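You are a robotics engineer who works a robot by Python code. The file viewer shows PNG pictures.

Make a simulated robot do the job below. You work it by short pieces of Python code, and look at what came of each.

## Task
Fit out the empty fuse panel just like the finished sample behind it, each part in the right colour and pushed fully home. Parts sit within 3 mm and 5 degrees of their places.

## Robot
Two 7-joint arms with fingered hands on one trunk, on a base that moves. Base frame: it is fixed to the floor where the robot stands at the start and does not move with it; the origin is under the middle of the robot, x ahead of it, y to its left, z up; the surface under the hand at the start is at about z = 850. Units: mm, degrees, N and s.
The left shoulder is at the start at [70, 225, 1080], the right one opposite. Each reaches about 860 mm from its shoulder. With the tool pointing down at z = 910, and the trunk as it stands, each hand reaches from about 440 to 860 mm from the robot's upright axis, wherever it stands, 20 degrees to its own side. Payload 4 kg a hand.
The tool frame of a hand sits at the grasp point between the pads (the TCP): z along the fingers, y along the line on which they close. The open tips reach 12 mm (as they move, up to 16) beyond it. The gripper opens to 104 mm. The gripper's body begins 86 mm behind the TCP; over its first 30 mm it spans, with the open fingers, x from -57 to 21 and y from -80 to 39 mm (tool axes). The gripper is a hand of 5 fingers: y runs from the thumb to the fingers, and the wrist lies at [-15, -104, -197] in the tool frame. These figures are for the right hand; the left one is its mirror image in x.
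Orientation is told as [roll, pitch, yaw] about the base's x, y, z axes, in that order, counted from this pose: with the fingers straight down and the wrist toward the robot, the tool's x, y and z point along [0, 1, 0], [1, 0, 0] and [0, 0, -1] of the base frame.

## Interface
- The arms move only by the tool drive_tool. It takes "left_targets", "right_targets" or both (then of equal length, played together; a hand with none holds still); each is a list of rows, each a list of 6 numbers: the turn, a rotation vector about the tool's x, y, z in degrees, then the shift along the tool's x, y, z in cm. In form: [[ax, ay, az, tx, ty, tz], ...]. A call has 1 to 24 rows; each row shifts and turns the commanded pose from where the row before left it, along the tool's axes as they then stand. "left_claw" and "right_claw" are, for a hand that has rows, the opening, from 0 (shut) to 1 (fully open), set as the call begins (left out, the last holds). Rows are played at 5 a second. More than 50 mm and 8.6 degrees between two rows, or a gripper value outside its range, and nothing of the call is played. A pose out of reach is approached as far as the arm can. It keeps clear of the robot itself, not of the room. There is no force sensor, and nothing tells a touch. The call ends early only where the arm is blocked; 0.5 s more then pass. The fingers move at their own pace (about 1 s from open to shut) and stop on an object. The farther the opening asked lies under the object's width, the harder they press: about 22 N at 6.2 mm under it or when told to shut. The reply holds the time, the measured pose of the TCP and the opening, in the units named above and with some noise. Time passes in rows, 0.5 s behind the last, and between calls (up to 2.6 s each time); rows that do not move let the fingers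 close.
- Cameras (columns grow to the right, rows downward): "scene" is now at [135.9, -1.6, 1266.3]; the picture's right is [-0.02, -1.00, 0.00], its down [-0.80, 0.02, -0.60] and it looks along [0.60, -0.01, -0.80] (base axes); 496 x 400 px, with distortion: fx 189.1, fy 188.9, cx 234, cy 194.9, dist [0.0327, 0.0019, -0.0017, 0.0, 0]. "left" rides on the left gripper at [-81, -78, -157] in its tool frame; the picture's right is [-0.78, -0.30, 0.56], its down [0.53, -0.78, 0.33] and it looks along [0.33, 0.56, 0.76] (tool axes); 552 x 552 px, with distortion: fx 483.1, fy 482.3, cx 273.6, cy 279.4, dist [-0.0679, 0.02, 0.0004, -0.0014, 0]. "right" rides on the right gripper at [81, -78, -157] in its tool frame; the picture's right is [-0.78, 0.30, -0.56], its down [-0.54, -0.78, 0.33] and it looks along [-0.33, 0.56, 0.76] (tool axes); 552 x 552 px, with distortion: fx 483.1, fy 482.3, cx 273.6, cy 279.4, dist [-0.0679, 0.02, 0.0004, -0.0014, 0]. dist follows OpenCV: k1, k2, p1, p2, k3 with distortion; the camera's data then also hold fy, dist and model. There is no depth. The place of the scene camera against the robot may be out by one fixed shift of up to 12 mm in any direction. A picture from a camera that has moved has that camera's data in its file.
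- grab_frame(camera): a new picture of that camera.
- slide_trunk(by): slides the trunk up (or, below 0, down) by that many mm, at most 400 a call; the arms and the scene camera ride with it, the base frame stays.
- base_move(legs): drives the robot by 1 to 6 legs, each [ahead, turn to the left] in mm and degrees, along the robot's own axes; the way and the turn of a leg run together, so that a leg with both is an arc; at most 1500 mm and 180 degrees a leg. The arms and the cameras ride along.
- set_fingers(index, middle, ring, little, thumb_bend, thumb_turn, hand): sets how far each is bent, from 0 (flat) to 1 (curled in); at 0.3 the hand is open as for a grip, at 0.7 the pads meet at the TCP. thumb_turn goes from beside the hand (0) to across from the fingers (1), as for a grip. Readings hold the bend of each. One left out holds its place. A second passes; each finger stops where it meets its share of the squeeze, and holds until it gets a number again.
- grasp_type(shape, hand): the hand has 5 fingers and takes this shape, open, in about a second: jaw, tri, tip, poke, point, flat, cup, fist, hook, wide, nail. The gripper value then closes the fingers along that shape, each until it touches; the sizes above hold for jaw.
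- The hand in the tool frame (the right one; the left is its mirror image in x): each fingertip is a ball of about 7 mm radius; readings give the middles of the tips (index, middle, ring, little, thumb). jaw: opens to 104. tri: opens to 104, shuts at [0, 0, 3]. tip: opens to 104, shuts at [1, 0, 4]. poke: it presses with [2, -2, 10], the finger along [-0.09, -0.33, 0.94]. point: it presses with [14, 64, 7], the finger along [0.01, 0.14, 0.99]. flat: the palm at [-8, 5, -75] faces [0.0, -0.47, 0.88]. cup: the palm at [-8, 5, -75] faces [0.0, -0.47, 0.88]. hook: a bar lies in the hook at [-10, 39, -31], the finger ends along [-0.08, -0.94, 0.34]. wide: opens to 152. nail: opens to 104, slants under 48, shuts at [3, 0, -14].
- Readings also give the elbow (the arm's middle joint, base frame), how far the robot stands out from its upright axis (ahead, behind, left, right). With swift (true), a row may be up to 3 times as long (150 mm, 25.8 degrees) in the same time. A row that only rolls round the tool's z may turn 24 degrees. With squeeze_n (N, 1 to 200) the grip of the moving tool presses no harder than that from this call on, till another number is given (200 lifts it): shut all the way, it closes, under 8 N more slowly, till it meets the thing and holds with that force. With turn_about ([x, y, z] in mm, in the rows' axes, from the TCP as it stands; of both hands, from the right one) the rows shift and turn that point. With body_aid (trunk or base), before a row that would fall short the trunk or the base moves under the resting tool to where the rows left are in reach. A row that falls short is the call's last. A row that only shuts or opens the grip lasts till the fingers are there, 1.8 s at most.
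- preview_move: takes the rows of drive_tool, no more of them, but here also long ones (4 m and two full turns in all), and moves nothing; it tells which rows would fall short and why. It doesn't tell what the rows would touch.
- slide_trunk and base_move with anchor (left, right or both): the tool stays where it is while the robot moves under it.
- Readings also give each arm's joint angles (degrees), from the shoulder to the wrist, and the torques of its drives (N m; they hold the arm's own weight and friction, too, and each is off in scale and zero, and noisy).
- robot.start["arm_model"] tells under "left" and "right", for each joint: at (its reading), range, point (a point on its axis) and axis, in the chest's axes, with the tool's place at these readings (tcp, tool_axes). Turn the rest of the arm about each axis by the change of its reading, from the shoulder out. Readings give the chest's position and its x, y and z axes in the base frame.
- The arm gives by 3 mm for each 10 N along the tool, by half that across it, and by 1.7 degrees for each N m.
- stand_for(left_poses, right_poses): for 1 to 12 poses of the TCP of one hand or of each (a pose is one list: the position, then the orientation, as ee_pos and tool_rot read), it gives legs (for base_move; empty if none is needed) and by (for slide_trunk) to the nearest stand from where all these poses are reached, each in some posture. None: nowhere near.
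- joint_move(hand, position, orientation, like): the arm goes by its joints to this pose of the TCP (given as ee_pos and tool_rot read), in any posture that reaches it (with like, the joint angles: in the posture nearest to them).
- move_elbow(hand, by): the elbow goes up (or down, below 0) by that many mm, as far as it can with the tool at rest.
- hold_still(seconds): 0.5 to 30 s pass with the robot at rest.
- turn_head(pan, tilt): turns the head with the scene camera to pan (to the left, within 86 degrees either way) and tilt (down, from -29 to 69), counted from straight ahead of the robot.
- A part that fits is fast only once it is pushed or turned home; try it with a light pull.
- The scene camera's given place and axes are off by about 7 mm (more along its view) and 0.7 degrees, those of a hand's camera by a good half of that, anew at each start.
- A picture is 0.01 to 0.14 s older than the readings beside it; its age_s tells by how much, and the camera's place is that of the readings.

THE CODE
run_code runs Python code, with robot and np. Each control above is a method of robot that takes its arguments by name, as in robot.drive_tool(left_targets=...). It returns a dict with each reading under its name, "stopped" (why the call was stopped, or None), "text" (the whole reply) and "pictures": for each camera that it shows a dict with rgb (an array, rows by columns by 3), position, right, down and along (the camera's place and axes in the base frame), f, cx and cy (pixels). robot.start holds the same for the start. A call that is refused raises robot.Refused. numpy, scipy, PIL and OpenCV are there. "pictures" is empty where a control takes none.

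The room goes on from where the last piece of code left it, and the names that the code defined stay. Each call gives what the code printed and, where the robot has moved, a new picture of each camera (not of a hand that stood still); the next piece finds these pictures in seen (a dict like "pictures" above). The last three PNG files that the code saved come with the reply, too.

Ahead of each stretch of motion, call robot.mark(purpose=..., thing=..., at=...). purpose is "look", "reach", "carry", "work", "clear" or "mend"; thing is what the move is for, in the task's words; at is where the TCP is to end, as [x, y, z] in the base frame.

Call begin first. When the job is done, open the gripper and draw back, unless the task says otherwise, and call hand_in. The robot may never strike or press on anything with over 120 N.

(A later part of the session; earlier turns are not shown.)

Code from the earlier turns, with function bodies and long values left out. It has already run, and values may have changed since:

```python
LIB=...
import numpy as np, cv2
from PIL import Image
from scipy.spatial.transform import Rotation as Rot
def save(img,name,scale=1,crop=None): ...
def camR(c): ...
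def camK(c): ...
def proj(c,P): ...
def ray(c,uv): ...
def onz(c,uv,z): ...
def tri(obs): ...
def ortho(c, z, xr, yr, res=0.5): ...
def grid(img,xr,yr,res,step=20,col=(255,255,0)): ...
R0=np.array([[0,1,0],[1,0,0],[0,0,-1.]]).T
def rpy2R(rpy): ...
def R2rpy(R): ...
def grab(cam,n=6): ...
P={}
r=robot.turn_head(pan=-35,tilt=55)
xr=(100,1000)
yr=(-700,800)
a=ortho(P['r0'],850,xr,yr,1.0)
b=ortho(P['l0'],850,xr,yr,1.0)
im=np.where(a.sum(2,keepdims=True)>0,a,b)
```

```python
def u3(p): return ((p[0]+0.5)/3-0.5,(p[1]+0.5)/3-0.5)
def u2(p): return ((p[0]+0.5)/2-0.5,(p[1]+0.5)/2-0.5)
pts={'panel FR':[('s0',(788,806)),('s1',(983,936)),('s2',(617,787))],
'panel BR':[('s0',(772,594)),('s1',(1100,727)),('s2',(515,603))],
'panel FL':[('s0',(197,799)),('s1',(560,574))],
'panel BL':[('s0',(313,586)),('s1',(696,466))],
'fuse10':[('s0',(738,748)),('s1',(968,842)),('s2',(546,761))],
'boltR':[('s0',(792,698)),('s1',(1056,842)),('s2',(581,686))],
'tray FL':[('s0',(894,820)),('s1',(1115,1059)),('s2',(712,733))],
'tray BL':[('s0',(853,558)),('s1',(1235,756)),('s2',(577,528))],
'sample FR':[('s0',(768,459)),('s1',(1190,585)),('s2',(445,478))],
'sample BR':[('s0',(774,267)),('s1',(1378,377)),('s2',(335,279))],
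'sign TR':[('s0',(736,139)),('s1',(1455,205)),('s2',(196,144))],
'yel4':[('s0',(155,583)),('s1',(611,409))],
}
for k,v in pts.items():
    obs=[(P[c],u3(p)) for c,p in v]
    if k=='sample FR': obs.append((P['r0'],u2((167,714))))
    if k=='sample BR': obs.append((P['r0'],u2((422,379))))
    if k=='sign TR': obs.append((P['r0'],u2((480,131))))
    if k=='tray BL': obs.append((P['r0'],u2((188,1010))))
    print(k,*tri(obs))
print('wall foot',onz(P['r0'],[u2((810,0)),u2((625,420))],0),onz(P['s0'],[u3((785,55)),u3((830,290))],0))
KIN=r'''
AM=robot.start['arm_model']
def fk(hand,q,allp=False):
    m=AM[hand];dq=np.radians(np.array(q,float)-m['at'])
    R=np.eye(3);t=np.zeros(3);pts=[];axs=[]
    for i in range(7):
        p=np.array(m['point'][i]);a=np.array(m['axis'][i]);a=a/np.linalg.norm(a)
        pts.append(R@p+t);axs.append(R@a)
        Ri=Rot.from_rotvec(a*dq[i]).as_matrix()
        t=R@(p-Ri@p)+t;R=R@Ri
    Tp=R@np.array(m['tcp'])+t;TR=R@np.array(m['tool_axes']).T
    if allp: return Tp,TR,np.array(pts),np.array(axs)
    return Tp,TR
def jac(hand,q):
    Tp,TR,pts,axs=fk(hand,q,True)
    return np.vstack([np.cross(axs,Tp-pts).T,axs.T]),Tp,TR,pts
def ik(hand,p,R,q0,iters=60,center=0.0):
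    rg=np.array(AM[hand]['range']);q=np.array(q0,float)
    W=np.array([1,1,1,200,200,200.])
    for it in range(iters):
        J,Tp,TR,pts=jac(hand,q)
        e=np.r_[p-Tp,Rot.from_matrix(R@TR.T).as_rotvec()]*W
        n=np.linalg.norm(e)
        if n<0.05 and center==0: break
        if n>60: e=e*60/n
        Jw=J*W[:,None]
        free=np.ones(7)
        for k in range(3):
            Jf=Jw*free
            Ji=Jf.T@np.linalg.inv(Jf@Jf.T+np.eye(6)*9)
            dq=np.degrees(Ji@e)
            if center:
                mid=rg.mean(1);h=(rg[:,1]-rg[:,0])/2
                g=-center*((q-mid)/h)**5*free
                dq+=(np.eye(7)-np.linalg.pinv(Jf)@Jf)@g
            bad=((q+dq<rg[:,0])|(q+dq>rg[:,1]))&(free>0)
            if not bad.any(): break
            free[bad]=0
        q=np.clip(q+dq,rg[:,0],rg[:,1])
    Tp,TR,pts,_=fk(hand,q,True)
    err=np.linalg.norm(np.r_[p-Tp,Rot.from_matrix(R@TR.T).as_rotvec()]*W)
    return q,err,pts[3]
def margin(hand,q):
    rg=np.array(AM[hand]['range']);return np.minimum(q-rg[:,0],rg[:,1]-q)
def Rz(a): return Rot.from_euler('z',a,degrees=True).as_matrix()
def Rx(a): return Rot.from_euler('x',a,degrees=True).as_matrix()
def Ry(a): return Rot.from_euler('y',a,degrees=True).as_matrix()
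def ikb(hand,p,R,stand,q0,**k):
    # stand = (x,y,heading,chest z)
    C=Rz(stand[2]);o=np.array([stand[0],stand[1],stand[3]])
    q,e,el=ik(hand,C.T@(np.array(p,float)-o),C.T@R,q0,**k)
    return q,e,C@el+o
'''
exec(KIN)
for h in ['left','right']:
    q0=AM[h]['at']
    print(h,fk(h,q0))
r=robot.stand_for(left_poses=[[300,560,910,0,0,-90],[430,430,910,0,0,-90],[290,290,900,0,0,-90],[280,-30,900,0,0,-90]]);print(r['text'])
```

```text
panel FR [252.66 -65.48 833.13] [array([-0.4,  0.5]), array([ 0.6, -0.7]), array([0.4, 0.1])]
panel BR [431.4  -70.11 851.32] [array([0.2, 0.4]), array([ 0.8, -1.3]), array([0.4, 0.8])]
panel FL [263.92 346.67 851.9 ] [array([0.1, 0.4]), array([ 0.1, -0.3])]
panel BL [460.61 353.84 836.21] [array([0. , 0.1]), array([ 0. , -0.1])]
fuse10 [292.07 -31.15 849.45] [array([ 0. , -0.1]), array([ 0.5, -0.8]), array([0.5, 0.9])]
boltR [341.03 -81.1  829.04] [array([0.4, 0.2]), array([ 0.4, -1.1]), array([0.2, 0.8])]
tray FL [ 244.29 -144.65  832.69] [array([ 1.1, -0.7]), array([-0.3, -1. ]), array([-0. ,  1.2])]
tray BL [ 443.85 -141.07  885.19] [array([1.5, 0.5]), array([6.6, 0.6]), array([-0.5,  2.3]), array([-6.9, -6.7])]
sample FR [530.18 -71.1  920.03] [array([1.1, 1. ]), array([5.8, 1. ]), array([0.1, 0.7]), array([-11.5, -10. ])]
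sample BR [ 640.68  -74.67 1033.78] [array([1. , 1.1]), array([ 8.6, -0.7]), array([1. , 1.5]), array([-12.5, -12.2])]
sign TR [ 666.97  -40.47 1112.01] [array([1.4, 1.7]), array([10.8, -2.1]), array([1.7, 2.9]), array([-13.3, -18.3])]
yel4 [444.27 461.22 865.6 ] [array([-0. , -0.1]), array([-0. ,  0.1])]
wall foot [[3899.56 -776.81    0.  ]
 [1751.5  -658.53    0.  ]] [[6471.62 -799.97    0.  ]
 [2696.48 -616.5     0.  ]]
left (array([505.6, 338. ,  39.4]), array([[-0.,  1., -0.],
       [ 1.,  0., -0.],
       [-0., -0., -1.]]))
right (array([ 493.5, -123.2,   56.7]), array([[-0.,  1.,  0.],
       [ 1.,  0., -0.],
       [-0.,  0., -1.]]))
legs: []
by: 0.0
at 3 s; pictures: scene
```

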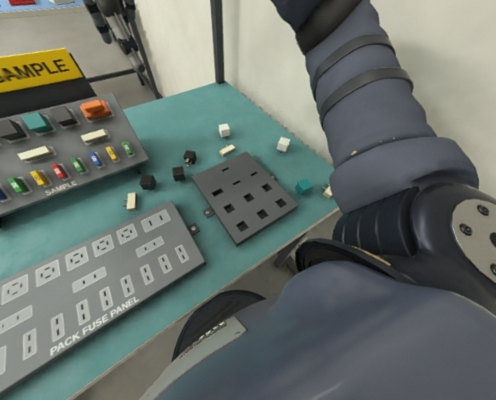

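```python
def evalstand(hand,stand,poses,q0=None):
    out=[]
    q=np.array(AM[hand]['at'] if q0 is None else q0,float)
    for p,R in poses:
        q,e,el=ikb(hand,p,R,stand,q,iters=80,center=3)
        out.append((round(e,1),int(margin(hand,q).min()),np.round(q).astype(int).tolist(),np.round(el).astype(int).tolist()))
    return out
poses=[([430,440,920],rpy2R([0,0,-90])),([310,560,920],rpy2R([0,0,-90])),([295,300,890],rpy2R([0,0,-90])),([285,-30,890],rpy2R([0,0,-90]))]
for st in [(0,0,0,1080),(0,0,0,1250),(-150,0,0,1080),(-150,0,0,1200),(-230,0,0,1200),(-200,100,0,1200),(-200,100,0,1300)]:
    print(st)
    for o in evalstand('left',st,poses): print('   ',o)
```

```text
(0, 0, 0, 1080)
    (np.float64(0.0), 14, [48, 77, -32, 86, 117, -101, -77], [145, 544, 1036])
    (np.float64(0.0), 17, [44, 103, -50, 82, 135, -98, -107], [37, 550, 1133])
    (np.float64(0.0), 12, [48, 102, -52, 131, 128, -65, -68], [39, 551, 1124])
    (np.float64(0.0), 7, [71, 28, -71, 136, 76, -73, 15], [356, 364, 990])
(0, 0, 0, 1250)
    (np.float64(0.0), 28, [23, 69, -25, 82, 108, -87, -91], [136, 530, 1141])
    (np.float64(0.0), 23, [13, 96, -47, 77, 140, -77, -124], [79, 555, 1272])
    (np.float64(0.0), 21, [7, 90, -41, 123, 112, -45, -78], [86, 555, 1241])
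    (np.float64(0.0), 16, [31, 28, -66, 127, 49, -73, -11], [231, 363, 997])
(-150, 0, 0, 1080)
    (np.float64(0.0), 7, [82, 48, -57, 40, 104, -108, -93], [152, 459, 1059])
    (np.float64(0.0), 4, [83, 70, -69, 49, 115, -111, -103], [49, 529, 1072])
    (np.float64(0.0), 35, [71, 73, -66, 103, 119, -79, -62], [30, 535, 1051])
    (np.float64(0.0), 36, [78, 29, -75, 108, 91, -66, -14], [213, 366, 1025])
(-150, 0, 0, 1200)
    (np.float64(0.0), 14, [67, 45, -48, 37, 97, -100, -101], [150, 448, 1119])
    (np.float64(0.0), 12, [59, 67, -53, 47, 110, -102, -111], [50, 522, 1135])
    (np.float64(0.0), 43, [44, 68, -52, 100, 108, -72, -70], [25, 525, 1110])
    (np.float64(0.0), 39, [57, 27, -70, 104, 75, -66, -22], [178, 356, 1040])
(-230, 0, 0, 1200)
    (np.float64(46.1), 8, [94, 42, -127, 36, 155, -74, -111], [94, 436, 1208])
    (np.float64(15.1), 9, [88, 50, -125, 19, 154, -96, -126], [65, 466, 1180])
    (np.float64(0.0), 43, [74, 59, -86, 80, 121, -68, -79], [20, 497, 1150])
    (np.float64(0.0), 46, [71, 23, -83, 86, 93, -56, -35], [135, 337, 1103])
(-200, 100, 0, 1200)
    (np.float64(0.0), 19, [70, 34, -49, 36, 94, -95, -93], [138, 499, 1115])
    (np.float64(0.0), 20, [57, 62, -50, 60, 109, -95, -95], [19, 608, 1118])
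    (np.float64(0.0), 42, [52, 52, -57, 95, 99, -72, -58], [49, 573, 1075])
    (np.float64(0.0), 31, [63, 8, -73, 82, 76, -64, -25], [165, 353, 1055])
(-200, 100, 0, 1300)
    (np.float64(1.0), 2, [71, 22, -41, 5, 82, -89, -114], [169, 434, 1210])
    (np.float64(85.6), 2, [70, 27, -94, 5, 123, -93, -114], [154, 457, 1195])
    (np.float64(203.6), 2, [65, 27, -85, 5, 123, -93, -114], [145, 457, 1173])
    (np.float64(526.6), 2, [64, 27, -85, 5, 123, -93, -114], [144, 457, 1170])
at 3 s; pictures: none, as the robot has not moved
```

```python
robot.mark(purpose='reach',thing='fuse rack and panel',at=[365,339,1119])
r=robot.turn_head(pan=0,tilt=45)
r=robot.base_move(legs=[[-140,0]]); print(r['text'])
P['s3']=grab('scene');P['r3']=grab('right');P['l3']=grab('left')
save(P['s3']['rgb'],'s3.png',3)
```

```text
t: 6.7
left_ee_pos: [370.4, 338.2, 1119.5]
left_tool_rot: [0.0, 0.1, -0.1]
left_opening: 103.8
left_shape: jaw
left_bend: [0.3, 0.3, 0.3, 0.3, 0.3, 0.97]
left_fingertips: [[-6.1, 57.8, 3.5], [10.7, 58.9, 3.7], [28.1, 60.2, 0.3], [43.3, 56.8, -19.8], [0.7, -59.0, 1.9]]
left_joint angles: [80.8, 53.3, -28.6, 103.7, 68.0, -115.2, 31.2]
left_joint torques: [12.38, 0.47, 4.19, -0.55, -0.58, 0.83, 0.13]
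left_elbow: [139.2, 484.9, 1060.7]
right_ee_pos: [356.9, -122.7, 1136.0]
right_tool_rot: [0.0, 0.0, -0.1]
right_opening: 103.6
right_shape: jaw
right_bend: [0.3, 0.3, 0.3, 0.3, 0.3, 0.97]
right_fingertips: [[5.6, 57.5, 2.9], [-10.8, 59.1, 4.5], [-27.9, 58.9, -0.7], [-43.0, 57.0, -18.8], [-0.1, -58.4, 2.3]]
right_joint angles: [104.5, 33.4, -59.2, 106.1, -104.1, 111.7, -115.1]
right_joint torques: [15.71, -2.31, 6.76, -1.72, -0.81, -0.39, -0.01]
right_elbow: [207.6, -392.7, 1161.3]
trunk travel left (down, up): [-575.0, 365.0]
robot x, y, heading: [-137.4, 0.1, 0.0]
stands out: [583.0, 270.0, 564.0, 468.0]
chest position: [-136.5, 1.1, 1080.1]
chest axes: [[1.0, -0.0021, -0.0008], [0.0021, 1.0, -0.0001], [0.0008, 0.0001, 1.0]]
head pan, tilt: [0.1, 45.0]
at 7 s; pictures: scene, right, left, s3.png
```

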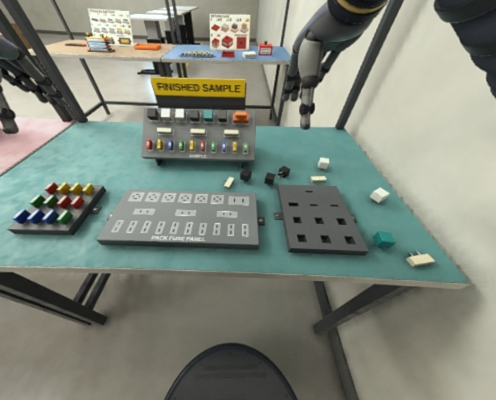

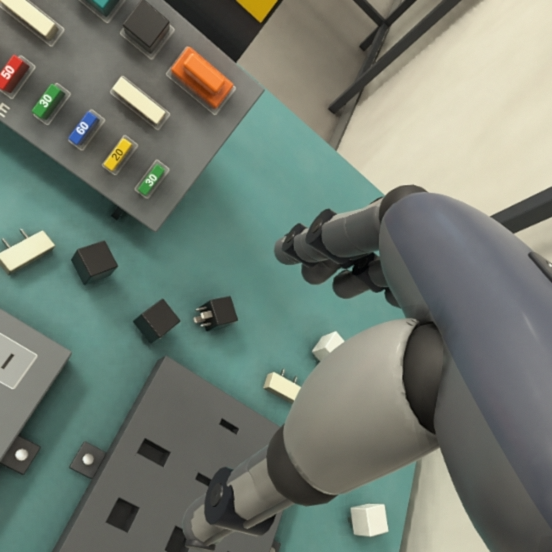

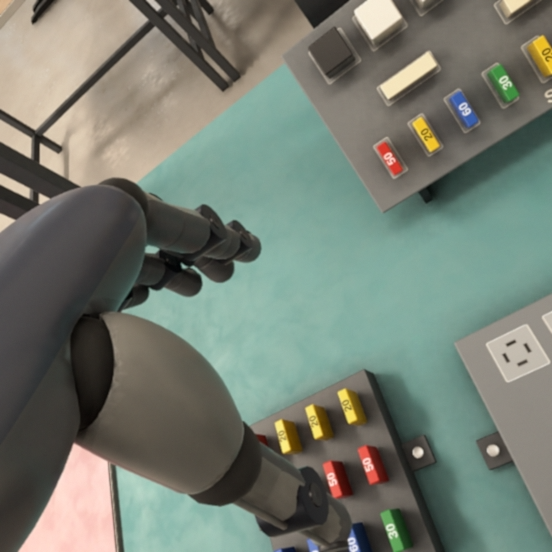

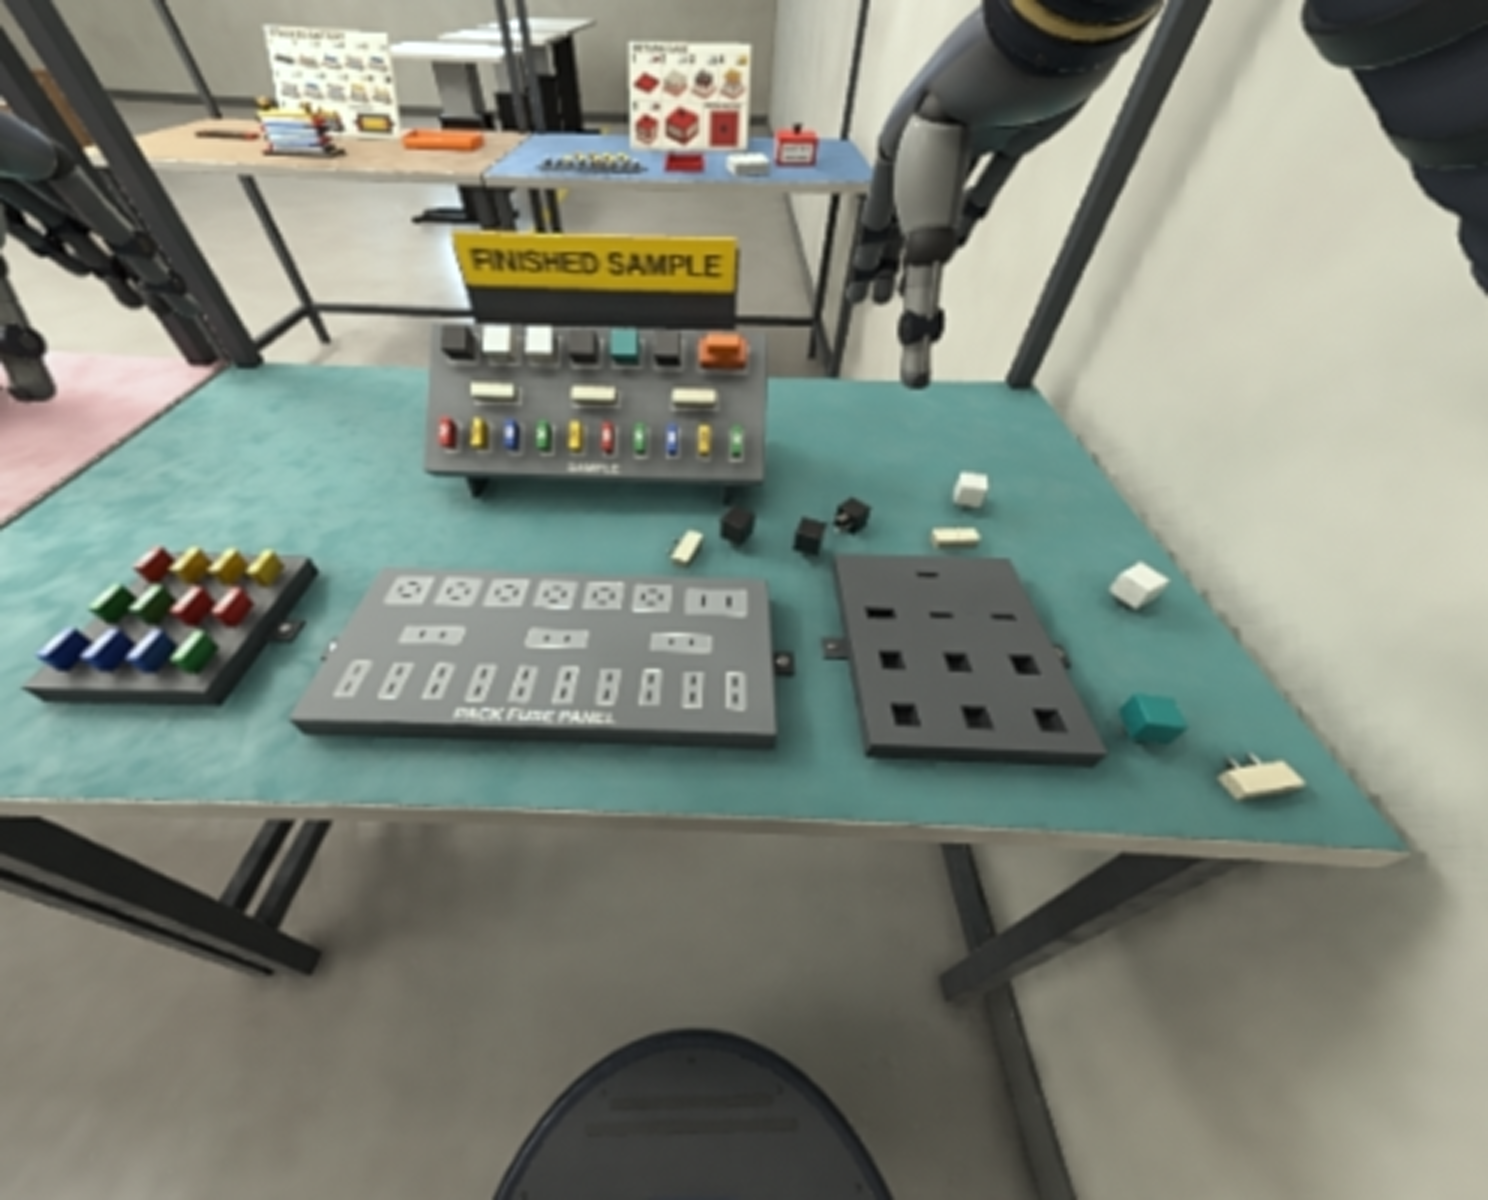

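```python
save(P['r3']['rgb'],'r3.png',4,(0,180,340,440))
save(P['l3']['rgb'],'l3.png',4,(240,290,552,552))
save(P['s3']['rgb'],'s3c.png',8,(200,140,380,210))
```

```text
at 7 s; pictures: r3.png, l3.png, s3c.png
```

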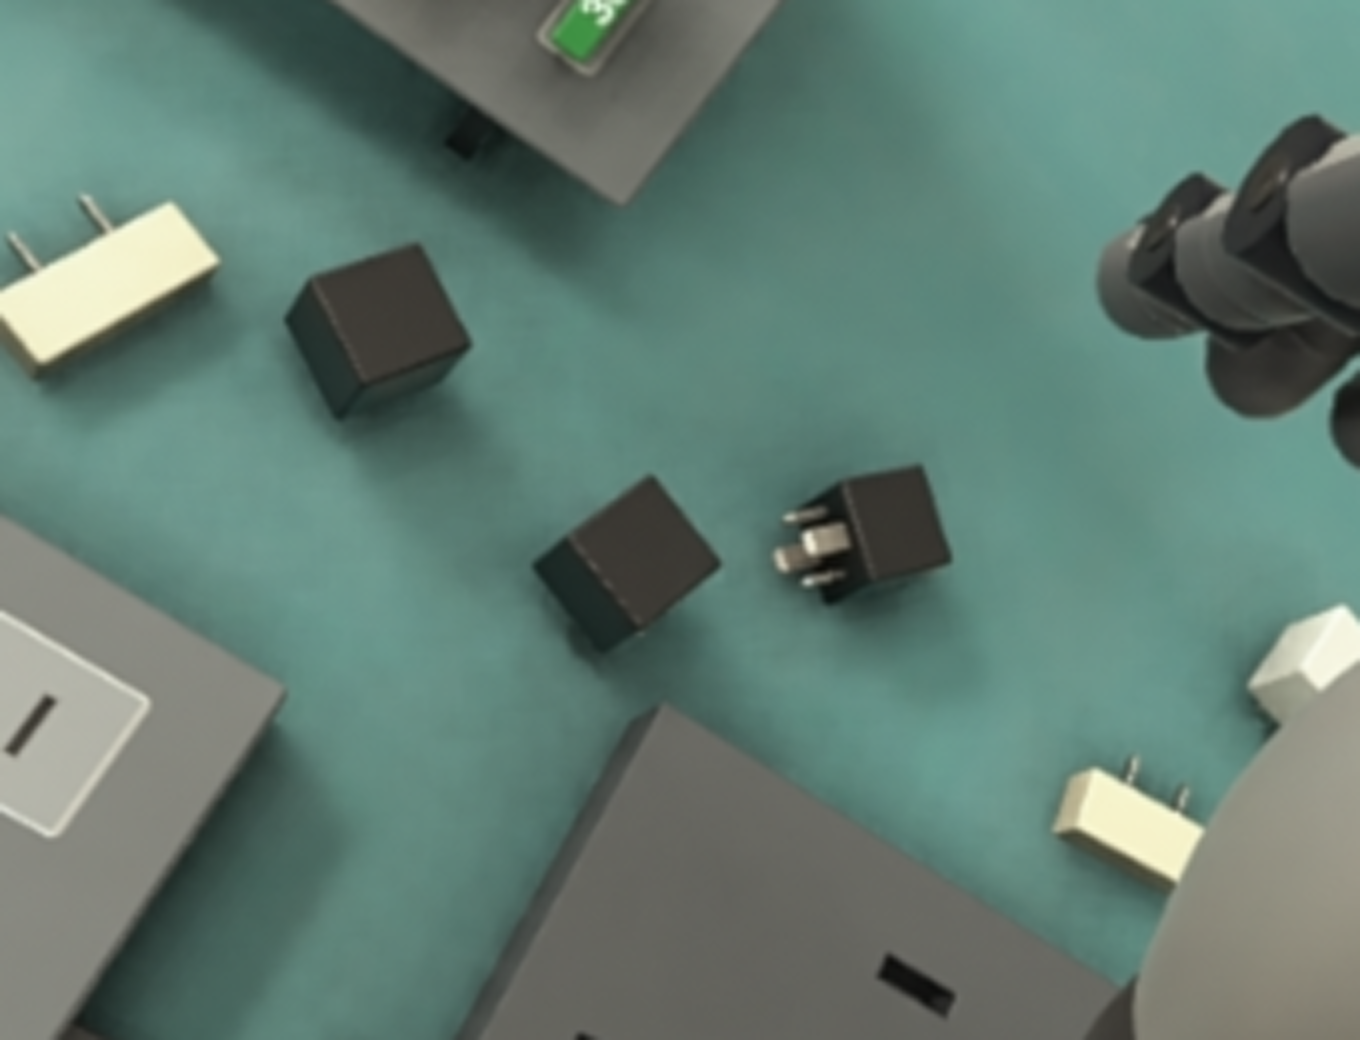

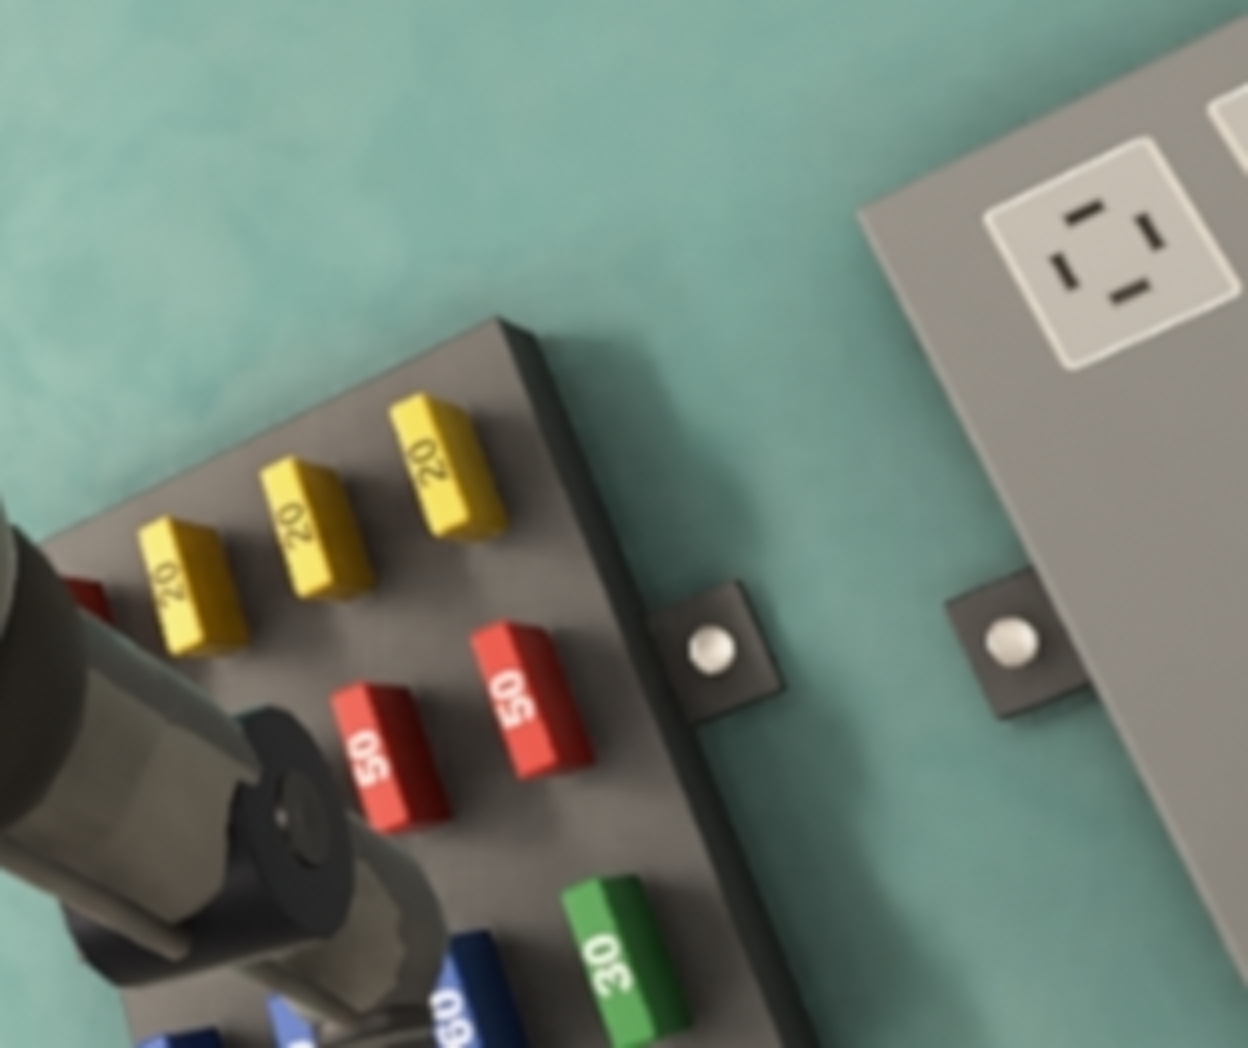

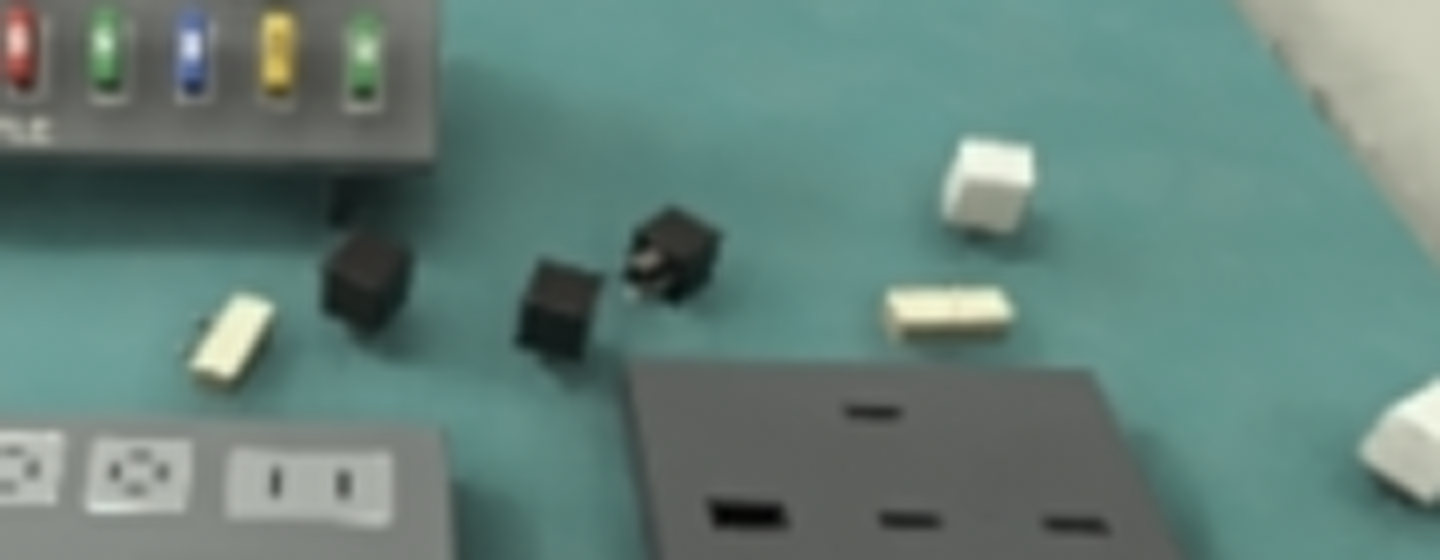

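```python
def uc(p,s,o): return ((p[0]+0.5)/s-0.5+o[0],(p[1]+0.5)/s-0.5+o[1])
o=(0,180)
pairs={'blk2 top a':((184,877),(651,476)),'blk2 top b':((226,927),(721,564)),'blk2 top c':((172,977),(641,629)),'blk2 top d':((124,926),(572,535)),
'lying top a':((358,838),(920,465)),'lying top b':((375,895),(952,562)),'lying c':((324,915),(875,582)),'lying d':((305,854),(844,483)),
'tray BL':((188,1010),(663,704)),'sampleFR':((167,714),(623,205)),'blk1 a':((38,748),(418,243)),'blk1 b':((70,809),(471,344))}
for k,(a,b) in pairs.items():
    print(k,*tri([(P['r0'],u2(a)),(P['r3'],uc(b,4,o))]))
for k in ['l0','l3','r0','r3']: print(k,P[k]['position'],camR(P[k]).round(4).tolist())
r=robot.preview_move(right_targets=[[0,0,0,10,0,10]]); print(r)
```

```text
blk2 top a [ 483.16 -122.23  891.25] [array([0.1, 0. ]), array([-0., -0.])]
blk2 top b [ 473.19 -146.25  891.06] [array([0.3, 0.1]), array([-0.2, -0.1])]
blk2 top c [ 449.27 -136.01  890.94] [array([0.5, 0.2]), array([-0.4, -0.2])]
blk2 top d [ 457.9  -110.71  896.56] [array([1.3, 0.6]), array([-1. , -0.5])]
lying top a [ 530.22 -184.54  883.12] [array([0.1, 0. ]), array([-0.1, -0. ])]
lying top b [ 512.1  -203.43  880.93] [array([0.4, 0.2]), array([-0.4, -0.1])]
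lying c [ 495.14 -185.59  881.54] [array([0.9, 0.4]), array([-0.8, -0.3])]
lying d [ 514.11 -167.    882.01] [array([1.3, 0.6]), array([-1.1, -0.5])]
tray BL [ 442.07 -151.46  876.21] [array([1. , 0.4]), array([-0.9, -0.4])]
sampleFR [531.82 -83.71 906.22] [array([0.1, 0. ]), array([-0.1, -0. ])]
blk1 a [501.14 -50.4  893.73] [array([0.1, 0. ]), array([-0.1, -0. ])]
blk1 b [486.94 -71.93 892.97] [array([0.1, 0. ]), array([-0.1, -0. ])]
l0 [ 426.4  256.1 1276.1] [[-0.2968, -0.7777, 0.5541], [-0.7774, 0.5338, 0.3328], [-0.5546, -0.332, -0.763]]
l3 [ 292.3  255.3 1275.7] [[-0.2973, -0.7774, 0.5543], [-0.7763, 0.5349, 0.3337], [-0.5559, -0.3311, -0.7625]]
r0 [ 415.8  -41.7 1293.5] [[0.297, -0.7772, 0.5548], [-0.7758, -0.5351, -0.3344], [0.5567, -0.3311, -0.7618]]
r3 [ 279.5  -42.2 1295.4] [[0.2938, -0.7789, 0.5541], [-0.7765, -0.5325, -0.3369], [0.5575, -0.3312, -0.7612]]
{'stopped': None, 'text': 'every row is in reach\nright fingertips at the last pose, as now bent (base frame): [[414.0, -18.0, 1033.0], [415.0, -35.0, 1032.0], [415.0, -52.0, 1036.0], [413.0, -67.0, 1055.0], [297.0, -24.0, 1034.0]]', 'every row is in reach': '', 'right fingertips at the last pose, as now bent (base frame)': [[414.0, -18.0, 1033.0], [415.0, -35.0, 1032.0], [415.0, -52.0, 1036.0], [413.0, -67.0, 1055.0], [297.0, -24.0, 1034.0]], 'pictures': {}}
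at 7 s; pictures: scene
```

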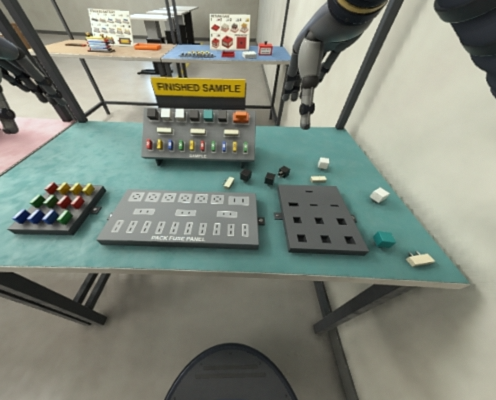

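```python
def lean(yaw,phi):
    # phi>0: hand body leans to tool +x
    return rpy2R([0,0,yaw])@Ry(-phi)
print((lean(0,30)@np.array([0,0,-1])))
def sols(hand,stand,p,R,n=25,seed=0):
    rng=np.random.default_rng(seed);rg=np.array(AM[hand]['range']);out=[]
    for i in range(n):
        q0=np.array(AM[hand]['at']) if i==0 else rg[:,0]+rng.random(7)*(rg[:,1]-rg[:,0])
        q,e,el=ikb(hand,p,R,stand,q0,iters=70,center=3)
        if e<1: out.append((int(margin(hand,q).min()),np.round(q).astype(int).tolist(),np.round(el).astype(int).tolist()))
    out.sort(key=lambda a:-a[0]);return out
Rt={'white1':([545,-325,880],lean(0,0)),'white2':([400,-430,880],lean(-20,0)),'teal':([255,-375,880],lean(-30,0)),'blk1':([485,-55,880],lean(-30,0)),
'sock1':([400,290,890],lean(0,0)),'sock6':([390,45,890],lean(0,0)),
'B pick':([490,-295,861],lean(90,45)),'cream ins II':([335,15,885],lean(90,-40)),'cream ins II b':([340,250,885],lean(90,-40)),'cream ins I':([335,15,885],lean(90,45)),'obs':([300,-130,980],lean(90,0))}
for st in [(-140,140,0,1200),(-100,140,-15,1200)]:
    print(st)
    for k,(p,R) in Rt.items():
        print('  R',k,sols('right',st,p,R,n=6)[:1])
    for k,(p,R) in {'rack':([430,440,900],lean(-90,0)),'rack2':([310,560,900],lean(-90,0)),'f1':([295,300,890],lean(-90,0)),'f10':([285,-30,890],lean(-90,0)),'A':([480,8,861],lean(-17,-45)),'insII':([335,135,885],lean(-90,40)),'C':([210,-430,861],lean(-83,-45))}.items():
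        print('  L',k,sols('left',st,p,R,n=6)[:1])
```

```text
[0.   0.5  0.87]
(-140, 140, 0, 1200)
  R white1 [(38, [85, 52, -108, 56, 97, -34, 4], [146, -334, 1177])]
  R white2 [(27, [62, 80, -79, 84, -115, 41, -144], [0, -407, 1168])]
  R teal [(23, [55, 101, -84, 119, -141, 44, -103], [-104, -413, 1227])]
  R blk1 [(29, [82, 35, -101, 91, -135, 77, -83], [209, -257, 1159])]
  R sock1 [(15, [86, -8, -106, 77, -129, 75, -83], [253, -20, 1174])]
  R sock6 [(22, [79, 36, -98, 112, -141, 75, -94], [203, -264, 1146])]
  R B pick [(30, [31, 30, 17, 63, -112, 84, 50], [91, -254, 966])]
  R cream ins II [(1, [93, -21, 136, 61, 78, 104, 71], [243, 21, 1203])]
  R cream ins II b []
  R cream ins I [(17, [-1, 10, -5, 127, -139, 77, 92], [-55, -139, 874])]
  R obs [(22, [-44, 122, 24, 107, -30, 49, 96], [69, -361, 1318])]
  L rack [(26, [55, 45, -46, 67, 97, -88, -77], [138, 588, 1073])]
  L rack2 [(25, [31, 67, -28, 83, 107, -89, -86], [14, 666, 1093])]
  L f1 [(33, [38, 50, -44, 110, 88, -75, -46], [81, 607, 1033])]
  L f10 [(26, [59, 4, -73, 89, 66, -66, -14], [215, 369, 1034])]
  L A []
  L insII [(22, [59, 11, -60, 56, 105, -93, -38], [215, 412, 1039])]
  L C []
(-100, 140, -15, 1200)
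  R white1 [(10, [87, -13, 113, 50, -67, -51, -69], [237, -127, 1176])]
  R white2 [(34, [90, 61, -112, 81, 69, -36, 41], [8, -411, 1192])]
  R teal [(24, [56, 83, -77, 118, -139, 54, -113], [-126, -423, 1171])]
  R blk1 [(31, [85, 16, -105, 85, -132, 74, -84], [201, -248, 1166])]
  R sock1 [(0, [69, -23, -91, 70, -147, 83, -99], [215, -25, 1095])]
  R sock6 [(25, [83, 18, -103, 107, -139, 72, -94], [193, -259, 1156])]
  R B pick [(32, [40, 20, 1, 59, -113, 82, 49], [87, -258, 974])]
  R cream ins II []
  R cream ins II b []
  R cream ins I [(20, [5, 8, -22, 123, 40, -76, -87], [-54, -144, 875])]
  R obs [(7, [-56, 139, 38, 103, -24, 48, 92], [72, -352, 1331])]
  L rack [(37, [13, 73, -15, 91, -71, 77, 106], [147, 633, 1108])]
  L rack2 [(25, [55, 106, -84, 97, 138, -65, -105], [52, 666, 1245])]
  L f1 [(15, [-40, 103, 9, 129, 111, -30, -52], [172, 631, 1249])]
  L f10 [(33, [51, 22, -68, 111, 56, -69, 2], [294, 375, 1010])]
  L A [(12, [66, -4, -91, 65, 16, -103, 52], [303, 218, 1067])]
  L insII [(28, [42, 36, -48, 87, 104, -86, -25], [262, 466, 1006])]
  L C []
at 7 s; pictures: none, as the robot has not moved
```

```python
MOT=r'''
from scipy.spatial.transform import Slerp
LOG=[]
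def meas(r,h): return np.array(r[h+'_ee_pos'],float),rpy2R(r[h+'_tool_rot'])
def rows_from(p0,R0_,poses):
    rows=[];p,R=p0,R0_
    for pn,Rn in poses:
        t=R.T@(pn-p);rv=Rot.from_matrix(R.T@Rn).as_rotvec(degrees=True)
        rows.append([float(v) for v in np.r_[rv,t/10]]);p,R=pn,Rn
    return rows
def path(p0,R0_,wps,vmax=35,wmax=7,ease=True,blend=0.0):
    ps=[np.array(p0,float)]+[np.array(w[0],float) for w in wps];Rs=[R0_]+[w[1] for w in wps]
    seg=[max(np.linalg.norm(ps[i+1]-ps[i])/vmax,np.degrees(Rot.from_matrix(Rs[i].T@Rs[i+1]).magnitude())/wmax,1e-6) for i in range(len(wps))]
    s=np.r_[0,np.cumsum(seg)];L=s[-1]
    sl=Slerp(s,Rot.from_matrix(np.array(Rs)))
    if ease and L>1.5:
        n=int(np.ceil(L+1.3));w=np.ones(n);w[0]=0.45;w[-1]=0.3
        if n>3: w[-2]=0.75
        while L/w.sum()>1.15: w=np.r_[w[:1],1,w[1:]]
    else:
        n=max(1,int(np.ceil(L-1e-6)));w=np.ones(n)
    u=np.minimum(np.cumsum(w)/w.sum()*L,L);u[-1]=L
    out=[]
    for k in u:
        pp=np.array([np.interp(k,s,[q[j] for q in ps]) for j in range(3)])
        out.append((pp,sl(k).as_matrix()))
    return out
def brief(r,h):
    p,R=meas(r,h);pc,Rc=CMD[h]
    print(f"t={r['t']} {h} pos",p,'rot',r[h+'_tool_rot'],'dev',(p-pc).round(1),'rdev',Rot.from_matrix(R@Rc.T).as_rotvec(degrees=True).round(1),'open',r[h+'_opening'],'q',r[h+'_joint angles'],'elb',r[h+'_elbow'],'chestz',r['chest position'][2],'stopped',r['stopped'])
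def play(h,poses,claw=None,quiet=False,**kw):
    global last
    i=0
    while i<len(poses):
        ch=poses[i:i+24];i+=24
        rows=rows_from(*CMD[h],ch)
        a={h+'_targets':rows}
        if claw is not None: a[h+'_claw']=float(claw)
        r=robot.drive_tool(**a,**kw);last=r
        CMD[h]=(ch[-1][0].copy(),ch[-1][1].copy())
        LOG.append((h,CMD[h],{k:v for k,v in r.items() if k!='pictures'}))
        if r['stopped']:
            print('STOPPED',r['stopped'],r['text'][:400]);brief(r,h);CMD[h]=meas(r,h);raise RuntimeError('stopped')
    if not quiet: brief(r,h)
    return r
def go(h,wps,claw=None,vmax=35,wmax=7,ease=True,quiet=False,**kw):
    return play(h,path(*CMD[h],wps,vmax,wmax,ease),claw,quiet,**kw)
def prev(h,wps):
    return robot.preview_move(**{h+'_targets':rows_from(*CMD[h],[(np.array(p,float),R) for p,R in wps])})['text']
def grip(h,claw,**kw):
    return play(h,[CMD[h]],claw,**kw)
def shot(name,cam,n=6):
    c=grab(cam,n)
    if cam in CMD:
        c['cmd']=(CMD[cam][0].copy(),CMD[cam][1].copy());c['meas']=meas(last,cam);c['q']=last[cam+'_joint angles'];c['tips']=np.array(last[cam+'_fingertips'])
    c['cam']=cam
    P[name]=c;return c
'''
exec(MOT)
robot.mark(purpose='reach',thing='green fuse in the rack',at=[350,480,1050])
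r=robot.slide_trunk(by=110);last=r
CMD={h:meas(r,h) for h in ['left','right']}
brief(r,'left');brief(r,'right')
r=robot.grasp_type(shape='tri',hand='left');last=r;print(r['left_fingertips'],r['left_bend'])
wp=[([350,470,1060],lean(-90,0))]
print(prev('left',wp))
r=go('left',wp,claw=0.22)
print(r['left_fingertips'],r['left_bend'])
shot('l4','left');shot('s4','scene')
save(P['l4']['rgb'],'l4.png',2);save(P['s4']['rgb'],'s4.png',3)
```

```text
t=8.6 left pos [ 370.8  337.6 1228. ] rot [0.0, 0.1, -0.1] dev [0. 0. 0.] rdev [0. 0. 0.] open 103.8 q [80.5, 53.4, -28.5, 103.9, 68.0, -115.0, 31.2] elb [138.6, 484.4, 1175.3] chestz 1191.2 stopped None
t=8.6 right pos [ 356.8 -123.5 1244.9] rot [0.0, 0.0, -0.1] dev [0. 0. 0.] rdev [0. 0. 0.] open 103.6 q [104.3, 33.5, -59.2, 106.3, -104.2, 111.6, -115.0] elb [205.6, -392.0, 1269.4] chestz 1191.2 stopped None
[[-7.7, 57.5, 3.1], [8.7, 59.9, 3.6], [25.0, -6.7, -52.8], [36.0, -9.0, -54.3], [0.7, -59.0, 1.9]] [0.31, 0.3, 0.93, 0.92, 0.3, 0.97]
every row is in reach
left fingertips at the last pose, as now bent (base frame): [[341.0, 412.0, 1058.0], [358.0, 411.0, 1057.0], [374.0, 477.0, 1114.0], [384.0, 479.0, 1117.0], [349.0, 529.0, 1059.0]]
t=12.9 left pos [ 349.9  469.7 1060.3] rot [0.1, -0.2, -89.9] dev [-0.1 -0.3  0.3] rdev [-0.2 -0.1  0.1] open 21.7 q [68.5, 65.3, -41.0, 65.9, 108.9, -111.9, -81.6] elb [78.9, 519.6, 1149.0] chestz 1187.8 stopped None
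[[-8.6, 18.1, 3.9], [9.5, 18.8, 4.0], [24.9, -7.2, -55.5], [37.2, -7.8, -62.1], [-0.1, -17.8, 2.4]] [0.61, 0.61, 0.95, 0.96, 0.61, 1.0]
at 13 s; pictures: scene, right, left, l4.png, s4.png
```

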